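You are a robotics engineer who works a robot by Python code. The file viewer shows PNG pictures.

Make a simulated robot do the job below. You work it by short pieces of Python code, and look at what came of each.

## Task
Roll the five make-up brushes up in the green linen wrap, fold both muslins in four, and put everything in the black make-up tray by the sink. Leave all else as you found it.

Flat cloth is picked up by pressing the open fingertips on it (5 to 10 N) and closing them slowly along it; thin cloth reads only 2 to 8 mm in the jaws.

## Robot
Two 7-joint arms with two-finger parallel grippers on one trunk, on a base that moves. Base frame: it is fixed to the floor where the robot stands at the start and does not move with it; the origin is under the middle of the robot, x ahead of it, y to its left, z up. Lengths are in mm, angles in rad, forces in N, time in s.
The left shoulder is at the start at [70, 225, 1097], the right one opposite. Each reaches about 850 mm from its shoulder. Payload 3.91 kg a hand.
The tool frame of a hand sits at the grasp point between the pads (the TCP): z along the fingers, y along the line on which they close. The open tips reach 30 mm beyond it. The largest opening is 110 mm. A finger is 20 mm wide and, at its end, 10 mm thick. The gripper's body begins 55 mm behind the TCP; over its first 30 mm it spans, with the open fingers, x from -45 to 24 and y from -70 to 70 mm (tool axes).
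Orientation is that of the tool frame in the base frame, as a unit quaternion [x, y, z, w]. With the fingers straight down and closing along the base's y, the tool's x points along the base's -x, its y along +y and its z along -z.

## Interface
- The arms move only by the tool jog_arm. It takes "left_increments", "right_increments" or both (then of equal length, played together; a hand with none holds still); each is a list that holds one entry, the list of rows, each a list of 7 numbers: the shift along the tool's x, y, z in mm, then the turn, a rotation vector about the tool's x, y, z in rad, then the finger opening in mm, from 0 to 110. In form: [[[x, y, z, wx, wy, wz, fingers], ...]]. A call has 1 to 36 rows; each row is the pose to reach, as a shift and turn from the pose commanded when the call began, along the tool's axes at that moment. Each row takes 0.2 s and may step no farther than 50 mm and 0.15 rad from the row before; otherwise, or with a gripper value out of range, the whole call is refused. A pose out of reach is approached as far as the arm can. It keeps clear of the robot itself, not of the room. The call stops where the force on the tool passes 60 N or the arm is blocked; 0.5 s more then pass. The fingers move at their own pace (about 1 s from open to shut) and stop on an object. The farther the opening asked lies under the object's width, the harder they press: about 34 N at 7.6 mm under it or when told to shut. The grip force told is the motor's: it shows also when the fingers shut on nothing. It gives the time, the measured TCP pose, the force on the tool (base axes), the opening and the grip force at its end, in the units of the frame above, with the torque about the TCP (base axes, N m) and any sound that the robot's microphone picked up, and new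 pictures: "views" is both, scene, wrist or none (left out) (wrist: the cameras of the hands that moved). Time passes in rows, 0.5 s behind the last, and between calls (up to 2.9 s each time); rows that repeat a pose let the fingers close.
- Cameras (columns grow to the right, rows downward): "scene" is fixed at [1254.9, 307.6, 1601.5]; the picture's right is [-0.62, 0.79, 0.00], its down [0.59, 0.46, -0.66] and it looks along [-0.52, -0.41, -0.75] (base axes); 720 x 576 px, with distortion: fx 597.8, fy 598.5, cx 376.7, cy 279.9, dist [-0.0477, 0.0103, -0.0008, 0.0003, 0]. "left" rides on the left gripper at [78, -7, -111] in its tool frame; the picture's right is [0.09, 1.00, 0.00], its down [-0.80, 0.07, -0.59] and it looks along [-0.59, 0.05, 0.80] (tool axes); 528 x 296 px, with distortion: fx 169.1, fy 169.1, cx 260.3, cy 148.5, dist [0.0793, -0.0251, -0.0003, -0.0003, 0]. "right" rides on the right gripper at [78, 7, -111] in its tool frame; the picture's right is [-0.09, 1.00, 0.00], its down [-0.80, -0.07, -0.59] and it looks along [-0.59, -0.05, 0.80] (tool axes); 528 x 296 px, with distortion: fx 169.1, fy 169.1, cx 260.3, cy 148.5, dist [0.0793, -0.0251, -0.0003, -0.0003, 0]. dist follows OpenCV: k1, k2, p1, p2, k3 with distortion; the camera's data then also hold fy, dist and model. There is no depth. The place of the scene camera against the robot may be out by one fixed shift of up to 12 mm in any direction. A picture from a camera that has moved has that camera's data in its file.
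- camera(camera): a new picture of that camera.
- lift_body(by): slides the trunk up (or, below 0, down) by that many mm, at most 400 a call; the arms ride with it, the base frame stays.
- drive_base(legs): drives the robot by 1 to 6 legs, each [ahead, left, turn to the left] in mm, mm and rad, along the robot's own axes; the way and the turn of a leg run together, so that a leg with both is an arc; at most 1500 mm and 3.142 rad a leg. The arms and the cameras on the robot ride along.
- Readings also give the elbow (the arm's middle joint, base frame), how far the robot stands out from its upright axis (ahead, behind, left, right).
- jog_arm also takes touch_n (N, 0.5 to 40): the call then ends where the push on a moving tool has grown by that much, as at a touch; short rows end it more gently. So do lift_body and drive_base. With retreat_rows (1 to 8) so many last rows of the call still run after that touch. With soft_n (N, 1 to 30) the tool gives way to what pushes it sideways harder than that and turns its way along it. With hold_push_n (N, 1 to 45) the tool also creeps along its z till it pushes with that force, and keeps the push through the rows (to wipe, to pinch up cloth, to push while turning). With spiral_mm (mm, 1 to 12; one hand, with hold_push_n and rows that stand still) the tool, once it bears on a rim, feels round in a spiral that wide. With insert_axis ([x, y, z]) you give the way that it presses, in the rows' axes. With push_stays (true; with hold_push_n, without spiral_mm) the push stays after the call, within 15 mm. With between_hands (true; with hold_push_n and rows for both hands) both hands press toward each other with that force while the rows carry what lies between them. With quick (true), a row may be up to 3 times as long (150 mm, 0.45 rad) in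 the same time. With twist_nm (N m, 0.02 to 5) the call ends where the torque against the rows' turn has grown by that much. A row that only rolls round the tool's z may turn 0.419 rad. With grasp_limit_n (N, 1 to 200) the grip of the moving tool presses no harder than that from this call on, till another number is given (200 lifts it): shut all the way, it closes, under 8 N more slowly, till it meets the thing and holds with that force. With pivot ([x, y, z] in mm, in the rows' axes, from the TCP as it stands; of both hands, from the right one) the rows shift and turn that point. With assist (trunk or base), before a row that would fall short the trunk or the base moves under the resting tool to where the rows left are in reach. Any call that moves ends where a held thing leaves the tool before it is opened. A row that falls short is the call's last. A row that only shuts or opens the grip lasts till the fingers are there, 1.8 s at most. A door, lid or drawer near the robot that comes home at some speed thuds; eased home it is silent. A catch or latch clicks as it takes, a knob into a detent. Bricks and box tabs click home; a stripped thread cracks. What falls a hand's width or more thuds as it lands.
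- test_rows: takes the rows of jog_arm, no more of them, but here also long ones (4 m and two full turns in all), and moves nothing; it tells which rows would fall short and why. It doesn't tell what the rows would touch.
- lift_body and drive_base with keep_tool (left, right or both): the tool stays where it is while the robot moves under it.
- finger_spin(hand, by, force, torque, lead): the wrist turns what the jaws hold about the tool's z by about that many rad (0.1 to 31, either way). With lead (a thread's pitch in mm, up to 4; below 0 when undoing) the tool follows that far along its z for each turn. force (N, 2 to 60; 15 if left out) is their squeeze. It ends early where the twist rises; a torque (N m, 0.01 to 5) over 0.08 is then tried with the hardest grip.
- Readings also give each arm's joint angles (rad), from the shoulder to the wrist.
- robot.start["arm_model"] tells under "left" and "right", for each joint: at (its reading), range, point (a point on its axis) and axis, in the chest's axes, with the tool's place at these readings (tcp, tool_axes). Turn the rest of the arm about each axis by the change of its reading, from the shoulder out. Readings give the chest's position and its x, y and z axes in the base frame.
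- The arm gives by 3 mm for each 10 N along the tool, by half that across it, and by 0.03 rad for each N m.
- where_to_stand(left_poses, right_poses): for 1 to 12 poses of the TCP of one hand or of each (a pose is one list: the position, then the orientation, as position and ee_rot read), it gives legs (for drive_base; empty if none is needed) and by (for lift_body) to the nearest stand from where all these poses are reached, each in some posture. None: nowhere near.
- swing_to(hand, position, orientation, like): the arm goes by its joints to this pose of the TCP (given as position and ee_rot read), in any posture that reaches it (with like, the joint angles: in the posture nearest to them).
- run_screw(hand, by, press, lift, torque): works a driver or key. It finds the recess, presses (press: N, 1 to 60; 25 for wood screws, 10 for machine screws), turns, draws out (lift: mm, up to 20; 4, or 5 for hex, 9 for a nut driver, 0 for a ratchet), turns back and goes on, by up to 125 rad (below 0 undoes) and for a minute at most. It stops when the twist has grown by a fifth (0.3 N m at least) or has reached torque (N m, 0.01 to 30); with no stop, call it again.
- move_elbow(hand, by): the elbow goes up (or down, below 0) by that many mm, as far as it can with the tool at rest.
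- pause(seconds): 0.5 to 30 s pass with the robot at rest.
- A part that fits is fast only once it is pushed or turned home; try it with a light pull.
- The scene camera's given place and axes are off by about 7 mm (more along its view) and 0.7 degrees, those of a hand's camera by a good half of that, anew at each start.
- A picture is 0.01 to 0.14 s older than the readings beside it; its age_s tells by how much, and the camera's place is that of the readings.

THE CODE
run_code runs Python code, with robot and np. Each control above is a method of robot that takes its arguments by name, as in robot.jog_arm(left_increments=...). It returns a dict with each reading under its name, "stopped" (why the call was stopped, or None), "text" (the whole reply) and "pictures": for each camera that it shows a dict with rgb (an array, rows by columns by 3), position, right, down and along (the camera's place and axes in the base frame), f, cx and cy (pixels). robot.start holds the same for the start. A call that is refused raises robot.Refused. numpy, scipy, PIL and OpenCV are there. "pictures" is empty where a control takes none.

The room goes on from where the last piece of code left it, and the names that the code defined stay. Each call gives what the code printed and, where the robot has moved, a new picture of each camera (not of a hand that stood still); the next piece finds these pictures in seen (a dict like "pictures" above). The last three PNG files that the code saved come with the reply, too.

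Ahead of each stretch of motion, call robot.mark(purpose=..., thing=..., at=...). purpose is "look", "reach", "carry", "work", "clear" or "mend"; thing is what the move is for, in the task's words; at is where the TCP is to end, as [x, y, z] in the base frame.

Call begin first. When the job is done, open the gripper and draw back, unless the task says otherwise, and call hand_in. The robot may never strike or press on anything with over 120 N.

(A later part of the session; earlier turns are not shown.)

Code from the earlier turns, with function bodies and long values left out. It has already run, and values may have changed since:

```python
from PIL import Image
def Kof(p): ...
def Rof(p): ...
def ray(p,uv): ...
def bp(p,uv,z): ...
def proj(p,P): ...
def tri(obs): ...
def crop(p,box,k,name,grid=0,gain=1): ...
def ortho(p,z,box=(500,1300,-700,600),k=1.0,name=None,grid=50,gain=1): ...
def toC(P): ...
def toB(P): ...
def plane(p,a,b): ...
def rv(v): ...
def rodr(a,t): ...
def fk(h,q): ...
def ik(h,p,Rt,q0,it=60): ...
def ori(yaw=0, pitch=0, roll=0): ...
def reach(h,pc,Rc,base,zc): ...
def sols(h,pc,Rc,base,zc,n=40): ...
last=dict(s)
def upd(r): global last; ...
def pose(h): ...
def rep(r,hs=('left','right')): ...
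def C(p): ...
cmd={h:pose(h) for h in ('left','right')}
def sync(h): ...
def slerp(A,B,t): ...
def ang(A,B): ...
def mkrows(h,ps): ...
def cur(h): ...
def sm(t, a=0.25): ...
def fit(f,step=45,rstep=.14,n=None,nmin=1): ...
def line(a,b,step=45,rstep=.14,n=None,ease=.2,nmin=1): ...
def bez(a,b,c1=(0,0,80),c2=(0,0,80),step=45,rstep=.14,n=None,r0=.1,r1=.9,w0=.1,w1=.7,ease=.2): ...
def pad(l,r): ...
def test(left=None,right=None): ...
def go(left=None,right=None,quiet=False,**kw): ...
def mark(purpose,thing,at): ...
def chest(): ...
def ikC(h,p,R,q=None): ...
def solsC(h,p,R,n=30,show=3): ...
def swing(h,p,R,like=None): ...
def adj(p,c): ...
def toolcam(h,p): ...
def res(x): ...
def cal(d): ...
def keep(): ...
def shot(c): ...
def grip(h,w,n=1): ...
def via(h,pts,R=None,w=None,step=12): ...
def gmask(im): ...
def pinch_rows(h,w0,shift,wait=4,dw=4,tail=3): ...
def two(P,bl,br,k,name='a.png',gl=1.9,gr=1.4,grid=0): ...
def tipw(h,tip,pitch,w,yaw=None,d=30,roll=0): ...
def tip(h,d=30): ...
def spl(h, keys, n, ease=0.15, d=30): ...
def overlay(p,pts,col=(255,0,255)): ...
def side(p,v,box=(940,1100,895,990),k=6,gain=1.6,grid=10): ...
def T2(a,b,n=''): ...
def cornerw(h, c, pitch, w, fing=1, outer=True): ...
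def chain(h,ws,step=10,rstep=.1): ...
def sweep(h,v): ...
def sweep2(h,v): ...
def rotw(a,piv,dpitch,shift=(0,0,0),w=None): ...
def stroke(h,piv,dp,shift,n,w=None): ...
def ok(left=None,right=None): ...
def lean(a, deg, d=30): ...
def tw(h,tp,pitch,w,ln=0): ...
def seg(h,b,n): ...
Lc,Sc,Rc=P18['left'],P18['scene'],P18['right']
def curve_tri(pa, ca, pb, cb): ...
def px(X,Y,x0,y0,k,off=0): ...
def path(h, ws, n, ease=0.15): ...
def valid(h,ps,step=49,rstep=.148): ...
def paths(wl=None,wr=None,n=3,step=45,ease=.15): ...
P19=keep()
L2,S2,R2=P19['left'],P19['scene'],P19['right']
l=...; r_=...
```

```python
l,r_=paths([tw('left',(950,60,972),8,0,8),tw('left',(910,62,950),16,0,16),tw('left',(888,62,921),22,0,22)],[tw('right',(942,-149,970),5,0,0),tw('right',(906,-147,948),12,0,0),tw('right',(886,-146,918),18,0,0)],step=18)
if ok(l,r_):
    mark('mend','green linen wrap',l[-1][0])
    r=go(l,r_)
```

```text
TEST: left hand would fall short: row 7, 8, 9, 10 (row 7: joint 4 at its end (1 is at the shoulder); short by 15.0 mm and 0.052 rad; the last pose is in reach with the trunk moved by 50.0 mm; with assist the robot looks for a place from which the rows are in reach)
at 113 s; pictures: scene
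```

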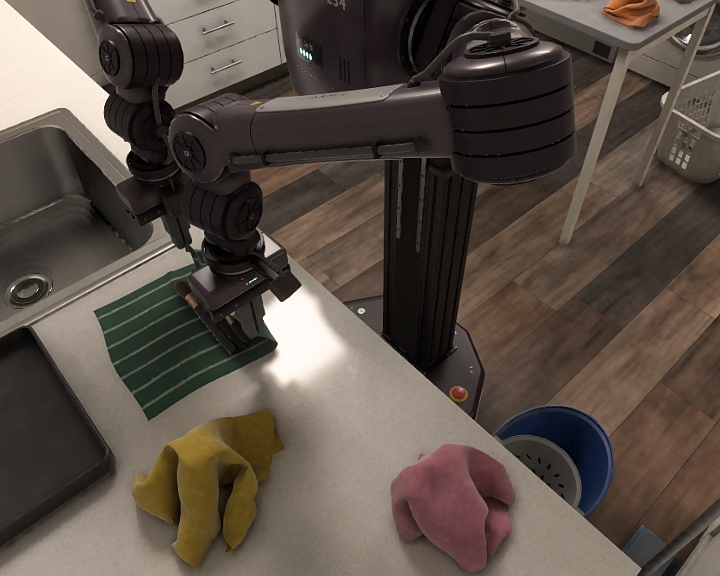

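```python
l,r_=paths([tw('left',(950,60,972),0,0,9),tw('left',(910,62,950),0,0,19),tw('left',(888,62,922),0,0,28)],[tw('right',(942,-149,970),5,0,0),tw('right',(906,-147,948),12,0,0),tw('right',(886,-146,918),18,0,0)],step=18)
if ok(l,r_):
    mark('mend','green linen wrap',l[-1][0])
    r=go(l,r_)
    r_=[tw('right',(884,-146,918),18,12)]+[tw('right',(874,-146,919),18,16),tw('right',(864,-146,924),15,18)]
    r=go(right=r_)
    _,r_=paths(None,[tw('right',(875,-140,960),8,24),tw('right',(1000,-75,975),0,34)],step=30)
    if ok(right=r_):
        mark('mend','make-up brushes',r_[-1][0]); r=go(right=r_)
```

```text
t 115.5 stopped None
  left [887.9  76.1 948.1] z [ 0.   -0.47 -0.88] x [ 0.    0.88 -0.47] F [-2.6 -0.4  1.4] w 2.1 gf 21.5 q [ 1.84  1.44 -2.17  2.37 -0.93  0.1   0.88]
  right [ 876.3 -146.7  946.2] z [ 0.31 -0.   -0.95] x [ 0.01 -1.    0.  ] F [ 1.9  0.1 -0.2] w 1.6 gf 21.3 q [ 2.08  0.   -2.13  2.35 -1.02 -0.23  2.22]
t 117.2 stopped None
  right [ 855.6 -146.9  952.4] z [ 0.26 -0.   -0.97] x [ 0. -1.  0.] F [-0.3 -0.7 -0.4] w 18.2 gf 0.1 q [ 2.09  0.02 -2.09  2.39 -1.03 -0.18  2.25]
t 119.6 stopped None
  right [ 999.3  -74.8 1003.9] z [-0. -0. -1.] x [ 0.01 -1.    0.  ] F [-0.6 -1.2  0.1] w 32.2 gf 0.1 q [ 2.1   0.02 -2.1   1.72 -0.98  0.45  1.69]
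at 120 s; pictures: scene, right, left
```

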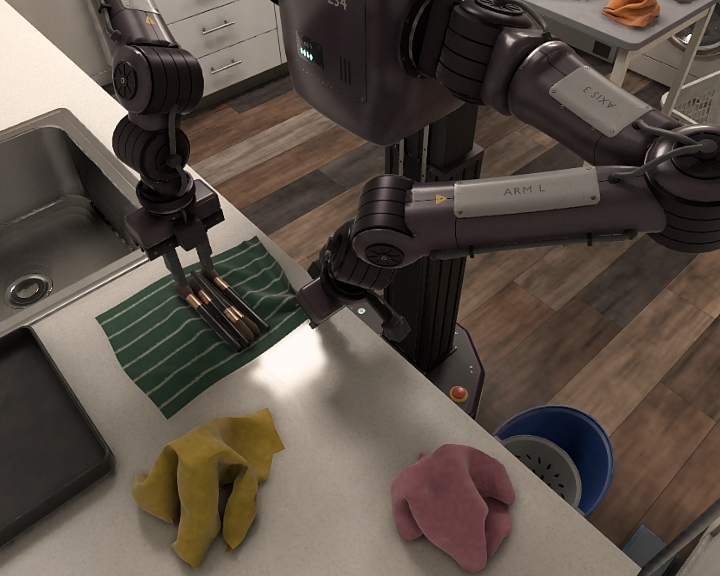

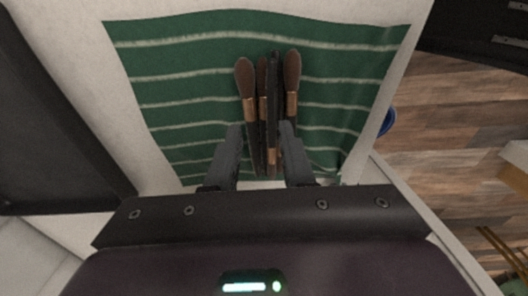

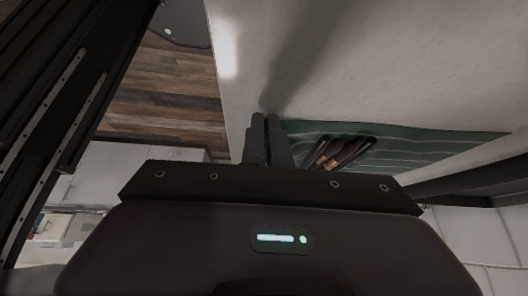

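```python
P20=keep()
a=ortho(P20['scene'],919,box=(850,1170,-190,90),k=4,name='a.png',grid=20,gain=1.7)
a=ortho(P20['right'],919,box=(930,1070,-160,70),k=6,name='b.png',grid=10,gain=1.7)
crop(P20['left'],(270,105,400,180),10,'c.png',gain=2.2,grid=10)
```

```text
at 120 s; pictures: a.png, b.png, c.png
```

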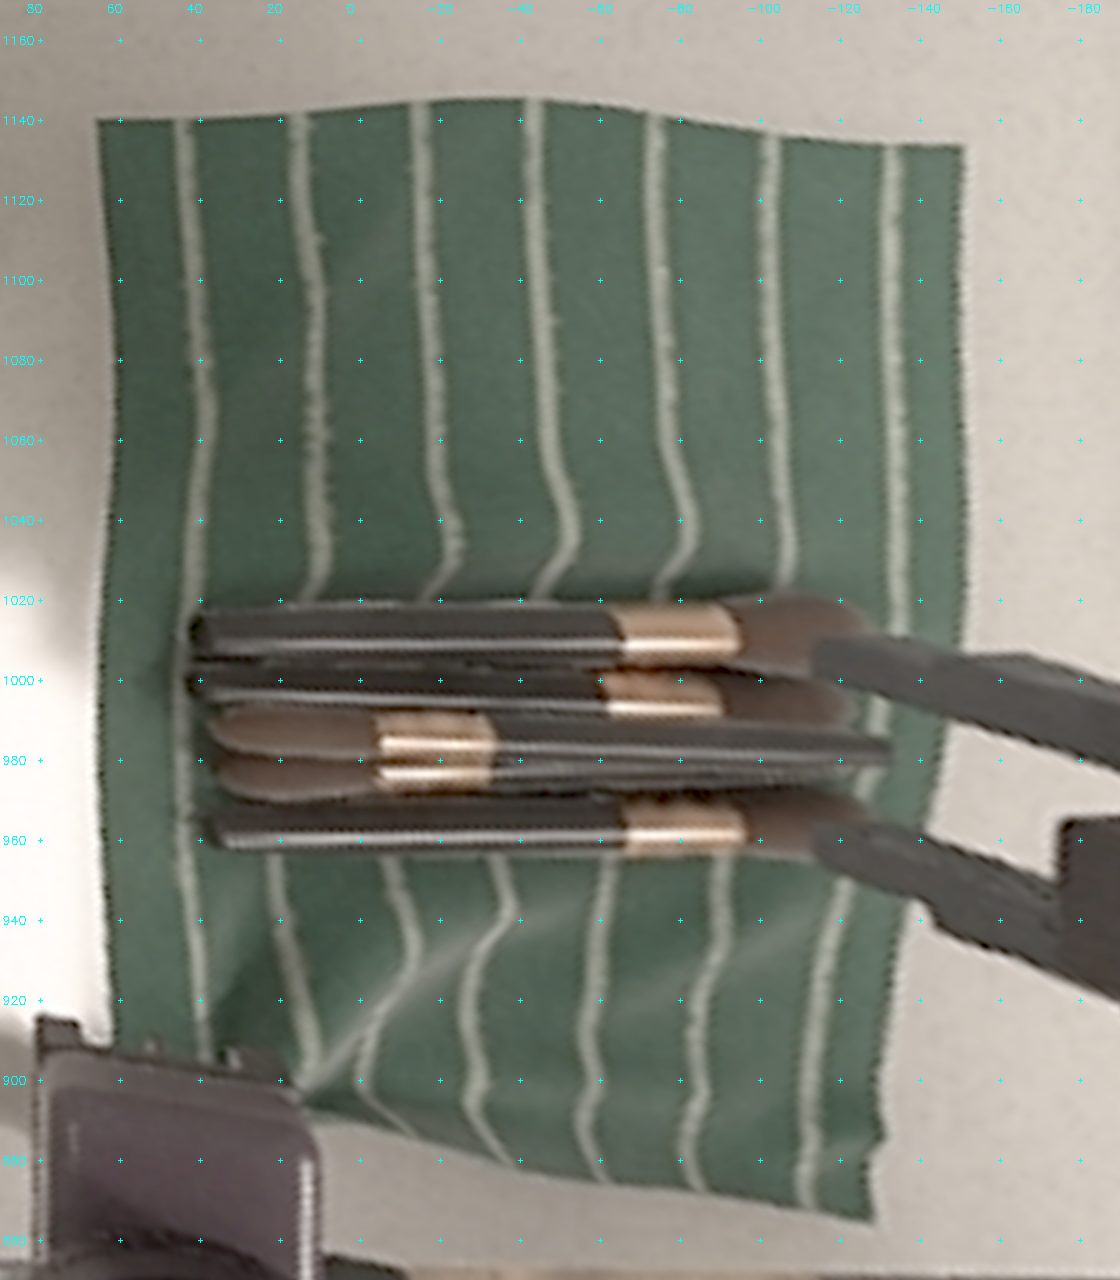

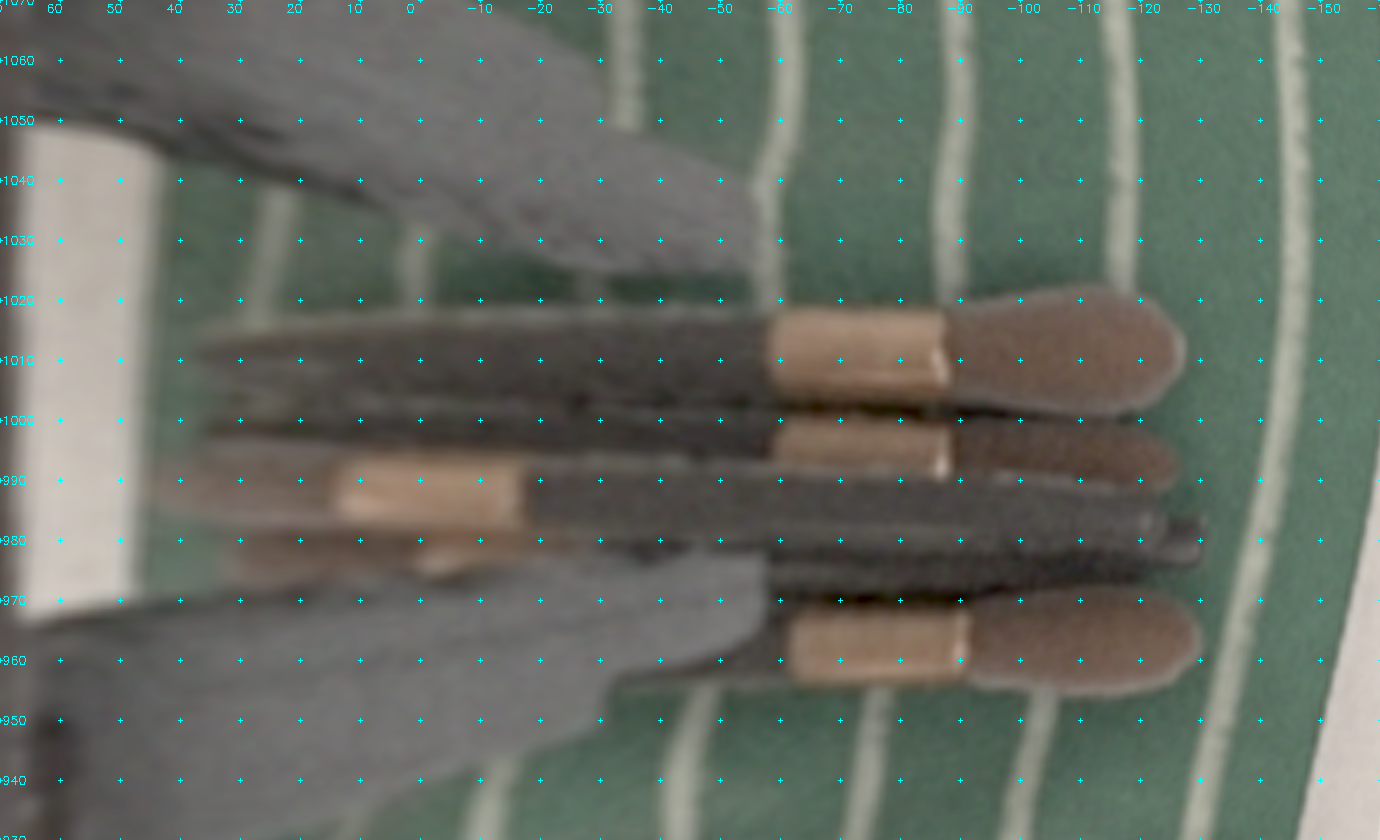

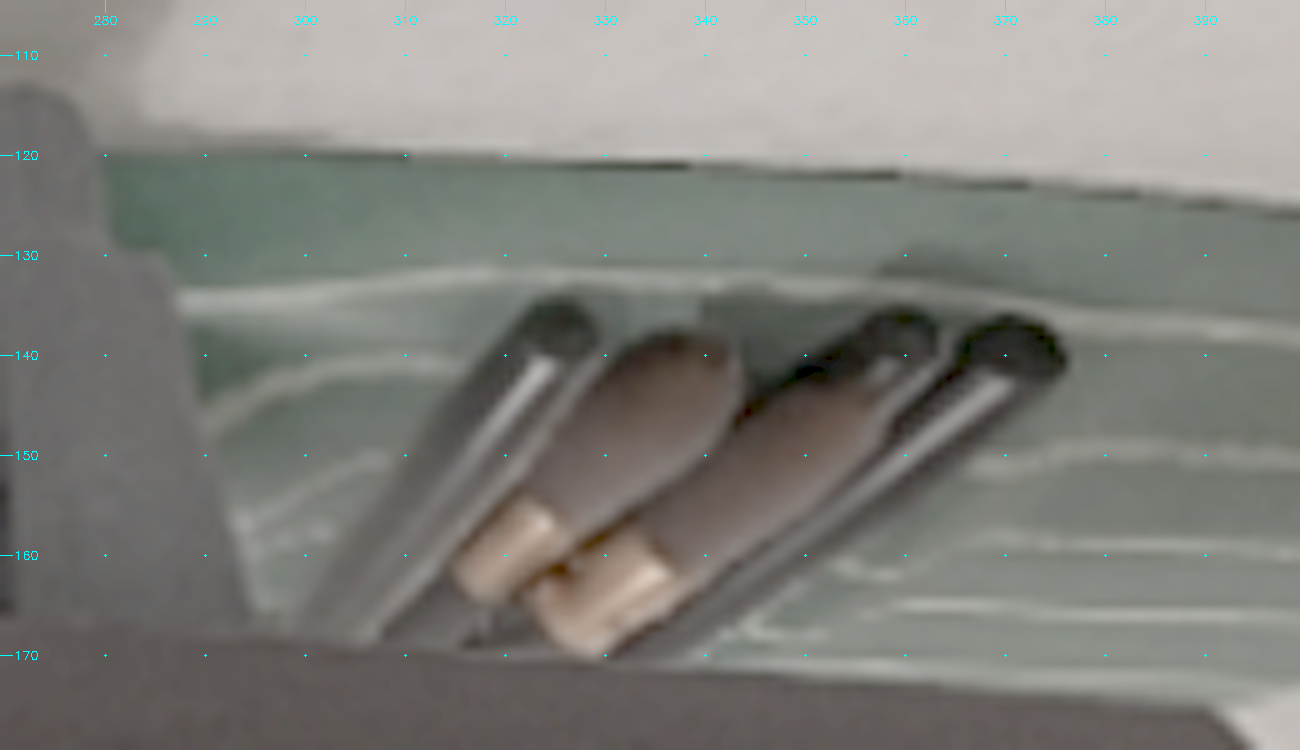

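```python
sync('right')
_,r_=paths(None,[tw('right',(972,-50,950),5,0),tw('right',(967.5,-45,932),6,0)],step=16)
mark('mend','make-up brush',tw('right',(967.5,-45,926),6,0)[0])
if ok(right=r_):
    r=go(right=r_)
    r=go(right=line(cur('right'),tw('right',(967.5,-45,923),6,0),step=1.2,ease=0),touch_n=4)
    print(tip('right'))
```

```text
t 121.0 stopped None
  right [965.  -44.7 961.8] z [ 0.1  -0.   -0.99] x [-0. -1.  0.] F [ 1.3 -1.2  0. ] w 0.7 gf 0.2 q [ 2.03 -0.1  -2.09  1.79 -0.96  0.23  1.87]
t 123.0 stopped stopped in row 7 (right hand): the force on the tool changed by as much as was asked; the commanded pose now lies on the row's line, as far along as the tool got
  right [964.9 -45.2 957.9] z [ 0.1  -0.   -0.99] x [-0. -1.  0.] F [0.4 0.4 0.9] w 0.7 gf 0.0 q [ 2.02 -0.1  -2.09  1.78 -0.96  0.22  1.86]
[967.98 -45.26 928.06]
at 123 s; pictures: scene, right
```

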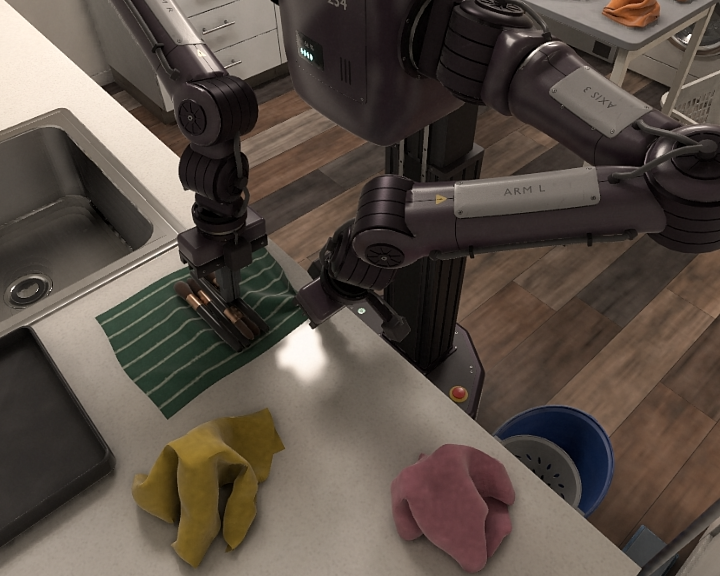

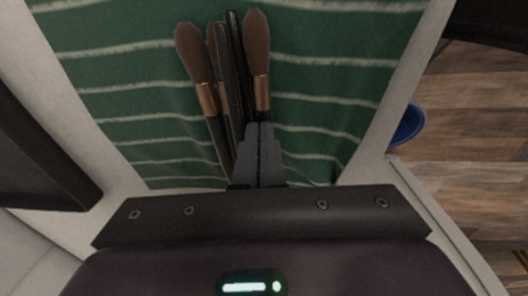

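```python
sync('right')
r_=[tw('right',(968,-45,927.2),6,0)]+[tw('right',(968-4*i,-45,927.2-.21*i),6,0) for i in range(1,8)]
r=go(right=r_)
_,r_=paths(None,[tw('right',(940,-45,934),5,0),tw('right',(948,-45,944),0,22)],step=8)
r=go(right=r_)
P21=keep if False else None
```

```text
t 124.8 stopped None
  right [937.7 -44.9 957.4] z [ 0.11  0.   -0.99] x [-0. -1. -0.] F [1.2 0.1 6.5] w 0.4 gf 0.1 q [ 2.02 -0.1  -2.06  1.86 -0.98  0.18  1.94]
t 125.9 stopped None
  right [947.4 -44.8 974.1] z [ 0.  0. -1.] x [-0. -1. -0.] F [-0.6 -1.4 -0.2] w 21.6 gf 0.1 q [ 2.02 -0.06 -2.04  1.8  -0.99  0.33  1.85]
at 126 s; pictures: scene, right
```

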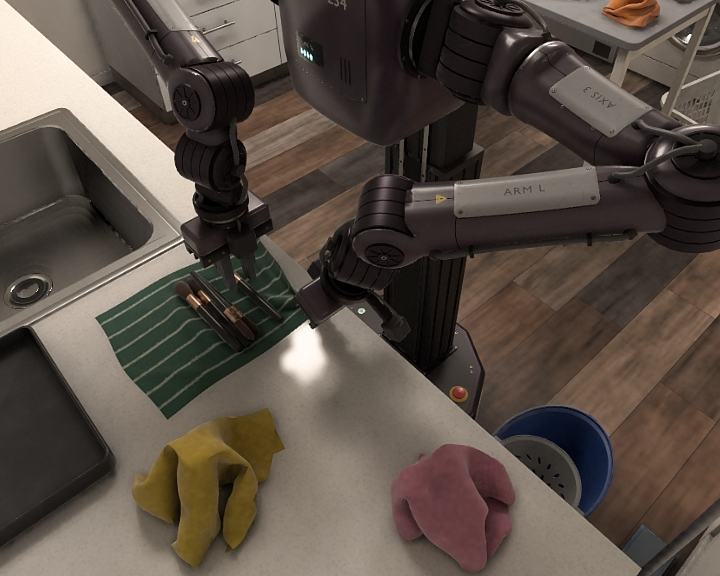

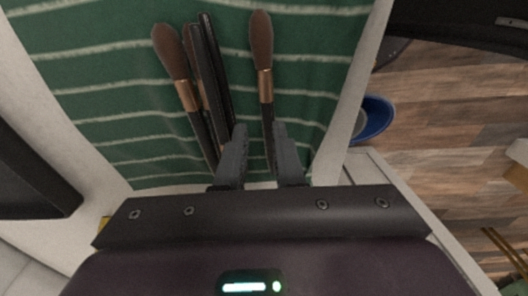

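```python
P21=keep()
a=ortho(P21['right'],919,box=(900,1040,-160,70),k=6,name='b.png',grid=10,gain=1.7)
a=ortho(P21['scene'],919,box=(900,1040,-160,70),k=6,name='a.png',grid=10,gain=1.7)
```

```text
at 126 s; pictures: b.png, a.png
```

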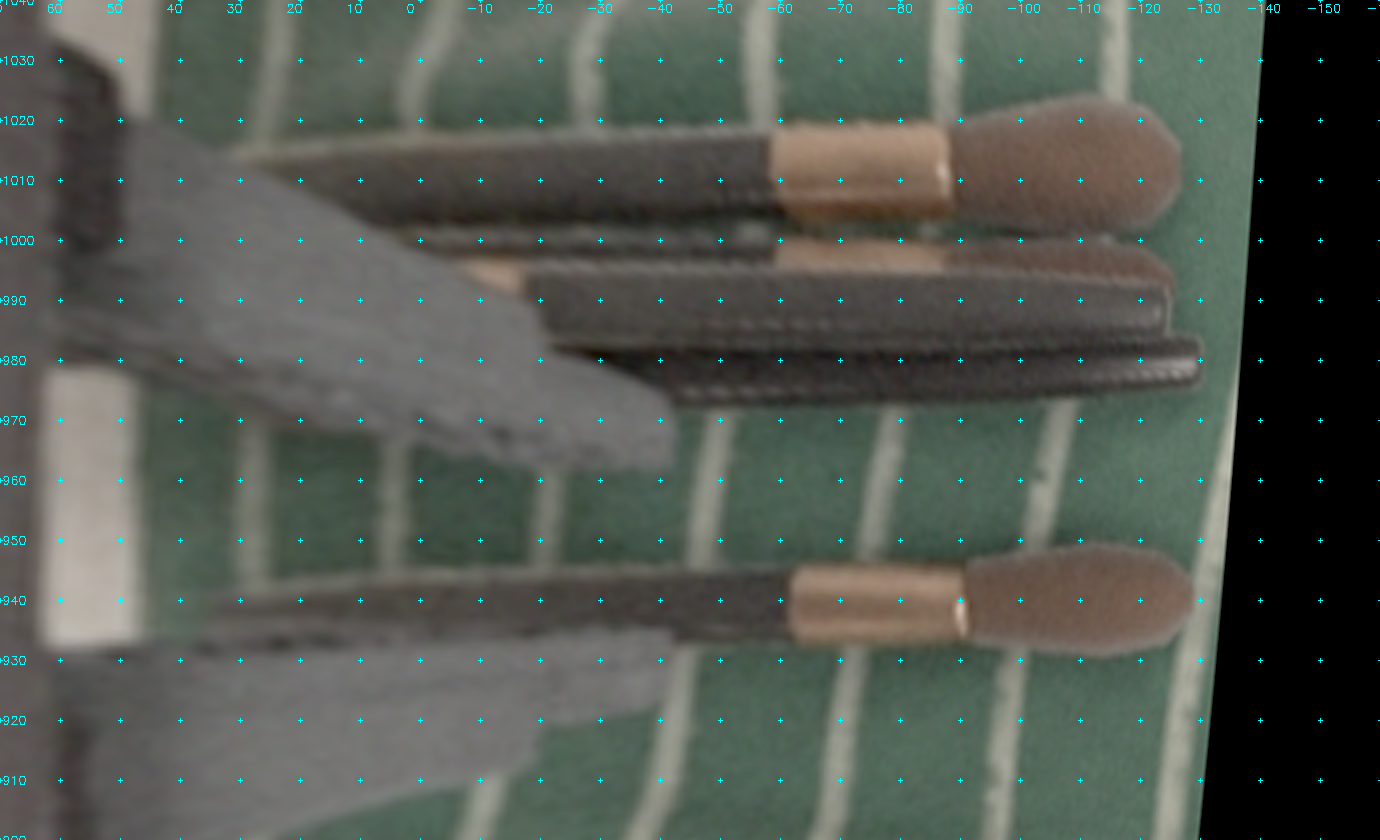

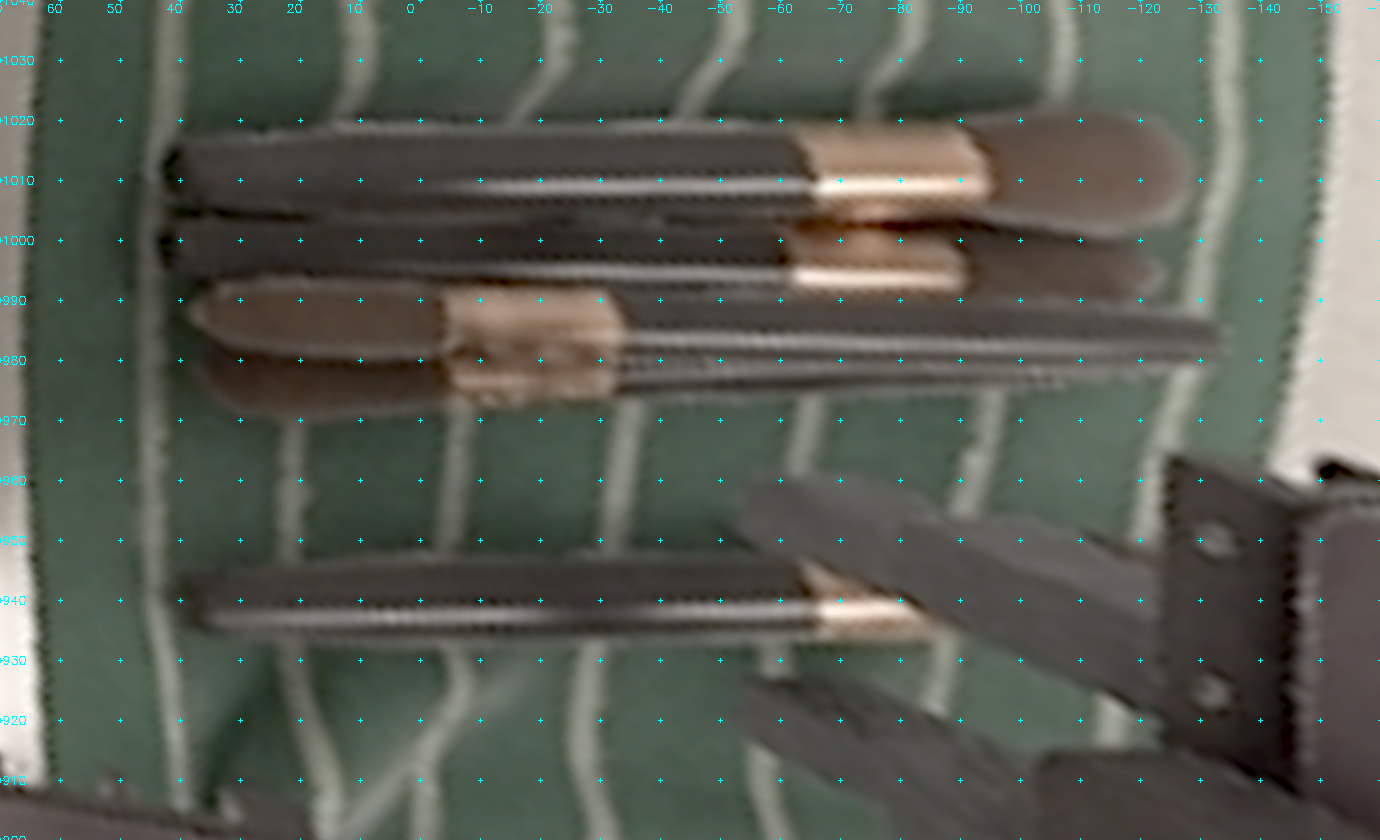

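```python
sync('right')
_,r_=paths(None,[tw('right',(939.5,-45,932),0,25),tw('right',(939,-45,914.5),0,25)],step=12)
mark('mend','make-up brush',r_[-1][0])
r=go(right=r_)
r=go(right=grip('right',0),grasp_limit_n=15)
_,r_=paths(None,[tw('right',(943,-45,938),0,0),tw('right',(972,-45,953),-4,0),tw('right',(998,-45,947),-8,0),tw('right',(1000.5,-45,936),-8,0)],step=14)
mark('carry','make-up brush',r_[-1][0])
if ok(right=r_): r=go(right=r_)
```

```text
t 127.5 stopped None
  right [939.4 -45.4 944.4] z [ 0.  0. -1.] x [-0. -1. -0.] F [0.7 1.  0.5] w 24.6 gf 0.0 q [ 1.97 -0.09 -2.09  1.79 -0.95  0.27  1.86]
t 128.4 stopped None
  right [939.4 -44.4 944.7] z [ 0.  0. -1.] x [-0. -1.  0.] F [ 0.9 -1.8  0. ] w 15.3 gf 9.2 q [ 1.97 -0.09 -2.09  1.79 -0.95  0.27  1.86]
t 130.7 stopped None
  right [1005.2  -44.1  965.6] z [-0.14 -0.   -0.99] x [-0. -1.  0.] F [ 1.  -0.9  1.5] w 15.2 gf 13.0 q [ 1.97 -0.11 -2.15  1.49 -0.97  0.57  1.62]
at 131 s; pictures: scene, right
```

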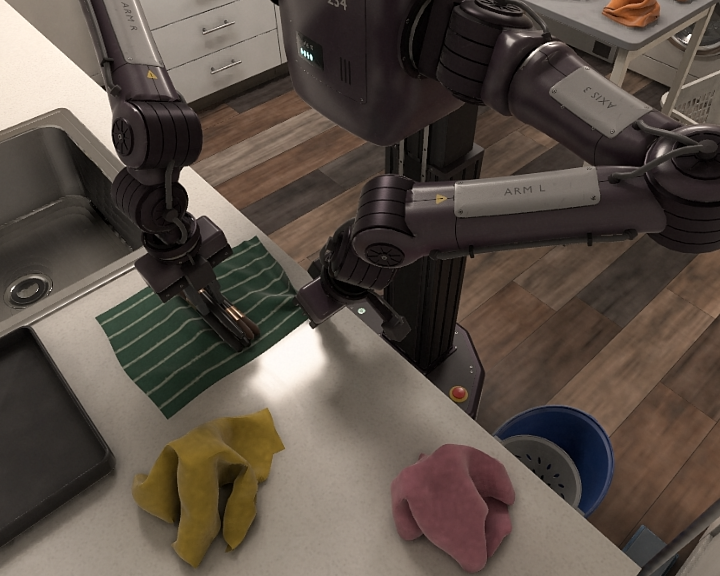

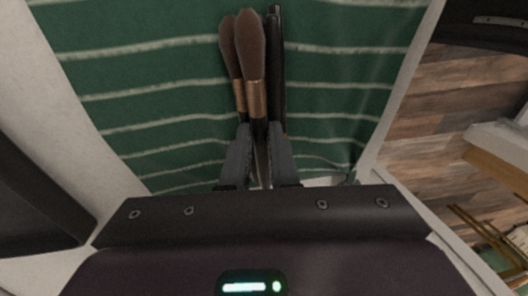

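```python
r=go(right=grip('right',20))
_,r_=paths(None,[tw('right',(1001,-47,958),-8,20),tw('right',(930,-100,968),0,20),tw('right',(876,-128,932),0,20)],step=30)
mark('reach','green linen wrap',r_[-1][0])
if ok(right=r_): r=go(right=r_)
```

```text
t 131.4 stopped None
  right [1005.   -44.6  965.8] z [-0.14 -0.   -0.99] x [-0. -1.  0.] F [ 1.  -0.5  1.1] w 20.2 gf 0.1 q [ 1.97 -0.11 -2.15  1.49 -0.97  0.57  1.62]
t 133.7 stopped None
  right [ 876.4 -127.1  962.4] z [-0. -0. -1.] x [-0. -1.  0.] F [ 0.3 -0.6  0.4] w 20.2 gf 0.2 q [ 2.05  0.15 -2.08  2.2  -0.96  0.16  1.97]
at 134 s; pictures: scene, right
```

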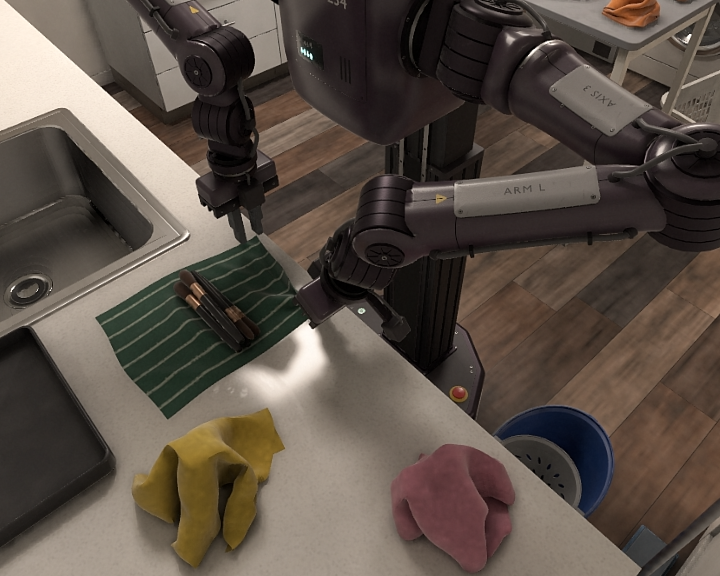

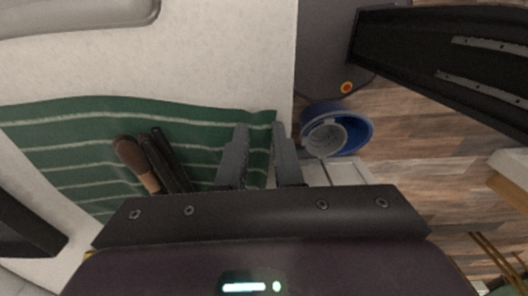

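```python
P22=keep()
a=ortho(P22['right'],909,box=(840,1040,-180,-40),k=5,name='b.png',grid=10,gain=1.5)
a=ortho(P22['scene'],922,box=(900,1060,-160,70),k=6,name='a.png',grid=10,gain=1.7)
crop(P22['left'],(270,105,400,180),10,'c.png',gain=2.2,grid=10)
```

```text
at 134 s; pictures: b.png, a.png, c.png
```

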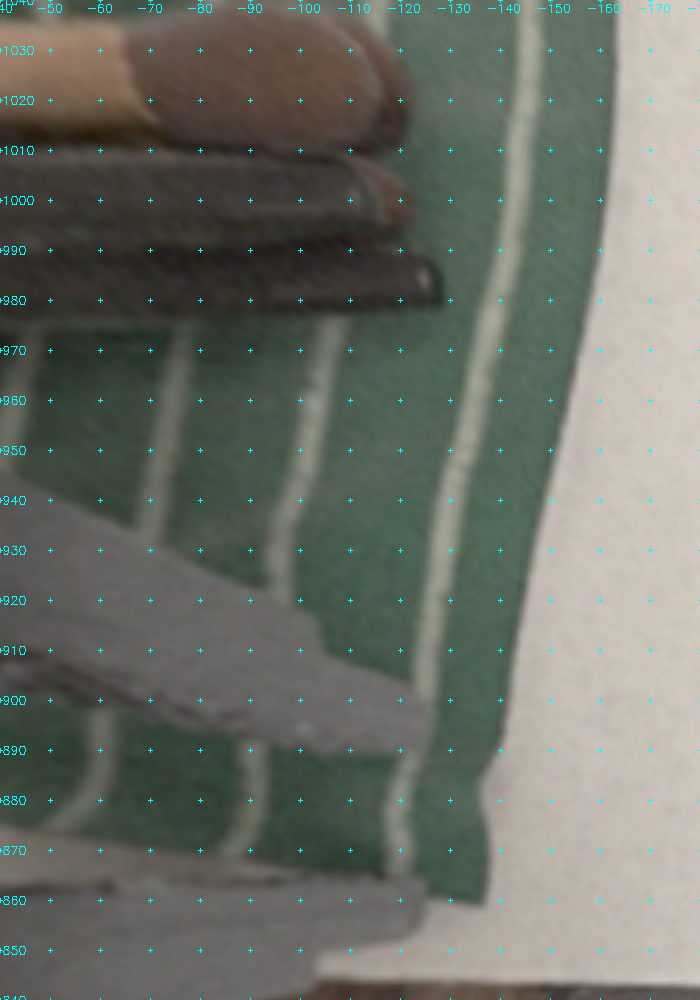

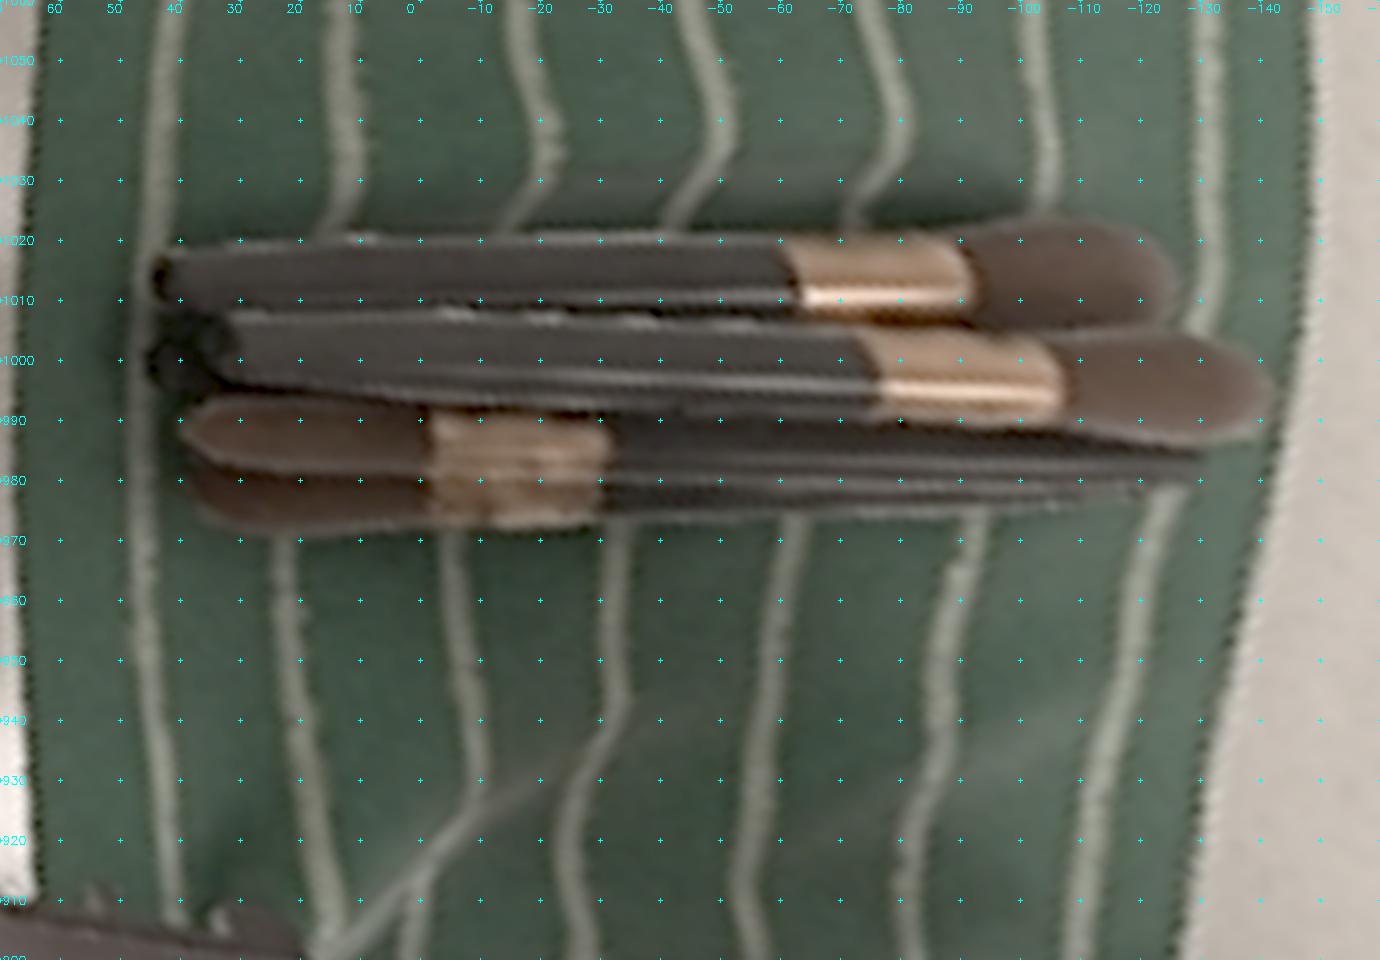

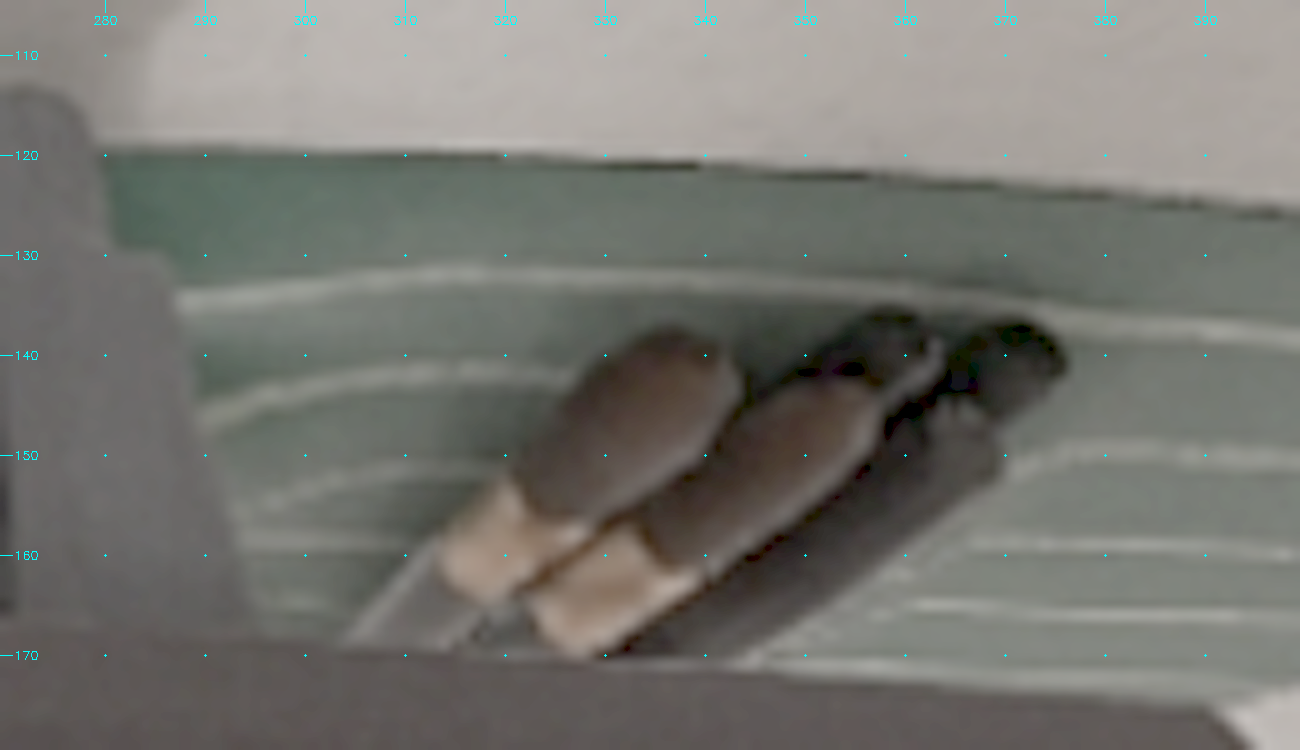

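```python
sync('right')
mark('work','green linen wrap',(883,-127,941))
r=go(right=line(cur('right'),tw('right',(875.5,-127,912),0,20),step=9))
r=go(right=pinch_rows('right',20,(8,0,0),wait=3,dw=4,tail=2),hold_push_n=6,grasp_limit_n=20)
P=keep if False else None
```

```text
t 134.7 stopped None
  right [ 875.6 -127.4  941.8] z [ 0.01 -0.   -1.  ] x [-0. -1.  0.] F [1.8 0.4 3.4] w 20.2 gf 0.0 q [ 2.    0.12 -2.11  2.18 -0.94  0.09  1.97]
t 137.0 stopped None
  right [ 883.1 -127.6  941.7] z [-0. -0. -1.] x [-0. -1.  0.] F [-1.2 -1.9  5.8] w 2.3 gf 21.2 q [ 2.    0.13 -2.12  2.15 -0.94  0.11  1.94]
at 137 s; pictures: scene, right
```

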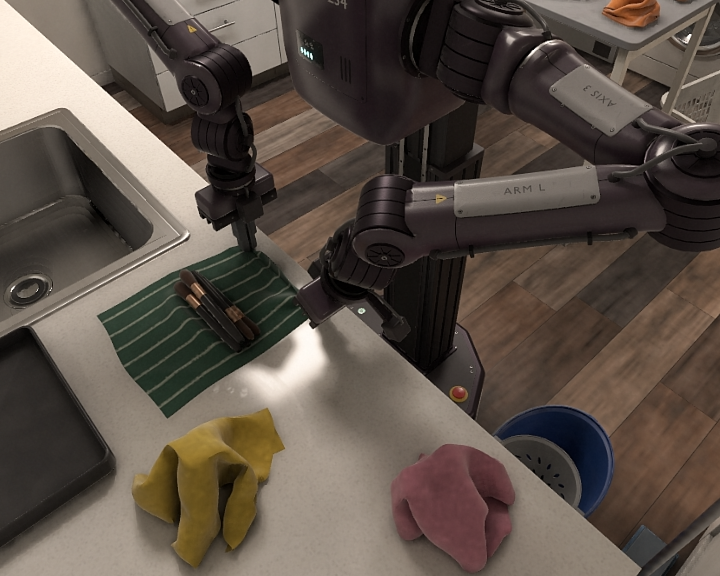

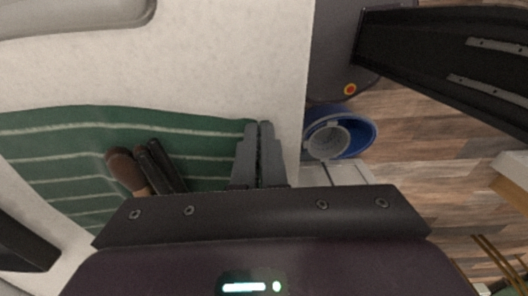

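```python
def syncF(h):
    p,R=pose(h);F=toC(last[h+'_contact_force']);z=R[:,2]
    cmd[h]=(p-.3*(F@z)*z-.15*(F-(F@z)*z),R)
syncF('right');sync('left')
wl=[tw('left',(902,60,950),0,0,22),tw('left',(935,57,974),-5,0,14),tw('left',(972,55,983),-12,0,7),tw('left',(1005,53,972),-20,0,3),tw('left',(1023,53,951),-26,0,2),tw('left',(1028,53,936),-30,0,2)]
wr=[tw('right',(898,-133,946),0,0),tw('right',(933,-141,973),-5,0),tw('right',(972,-146,983),-12,0),tw('right',(1005,-148,973),-20,0),tw('right',(1023,-149,953),-26,0),tw('right',(1028,-149,938),-30,0)]
l,r_=paths(wl,wr,step=18)
print(len(l))
if ok(l,r_):
    mark('work','green linen wrap',l[-1][0]); r=go(l,r_)
```

```text
15
t 140.3 stopped None
  left [1043.6   53.4  962.3] z [-0.5  -0.04 -0.87] x [-0.02  1.   -0.04] F [-0.7 -1.9  0.1] w 2.1 gf 21.7 q [ 1.87  0.3  -2.33  1.31 -1.33  0.88  0.83]
  right [1043.6 -148.8  964.7] z [-0.49  0.   -0.87] x [ 0.01 -1.   -0.01] F [-0.4  1.3  0.9] w 2.3 gf 21.2 q [ 1.92 -0.06 -2.41  1.22 -1.04  1.09  1.19]
at 140 s; pictures: scene, right, left
```

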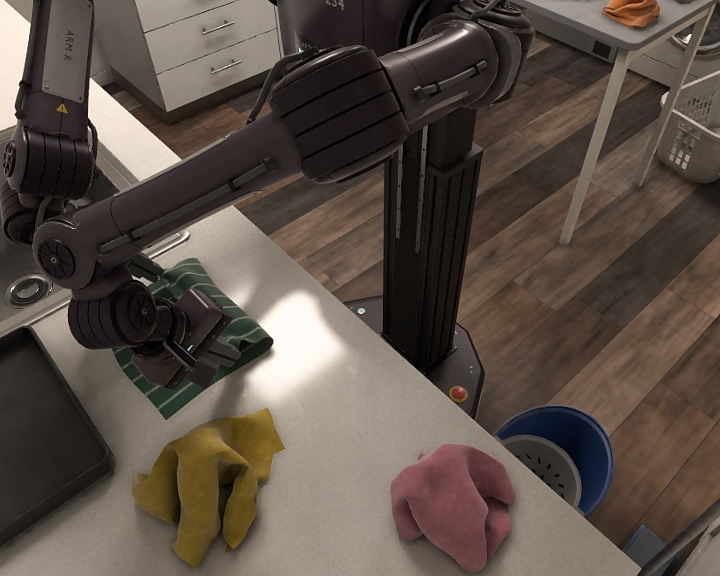

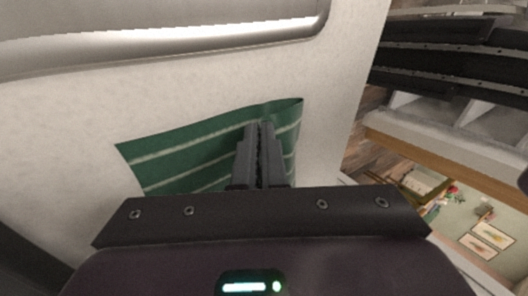

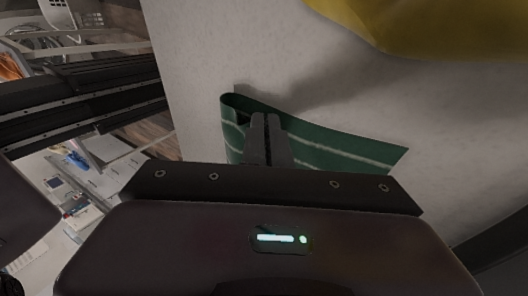

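```python
P23=keep()
two(P23,(205,80,305,170),(220,85,320,190),8,grid=10)
crop(P23['scene'],(150,245,290,400),7,'b.png',gain=1.8,grid=20)
Image.fromarray(side(P23['scene'],60,(940,1080,895,985),k=8)).save('c.png')
```

```text
at 140 s; pictures: a.png, b.png, c.png
```

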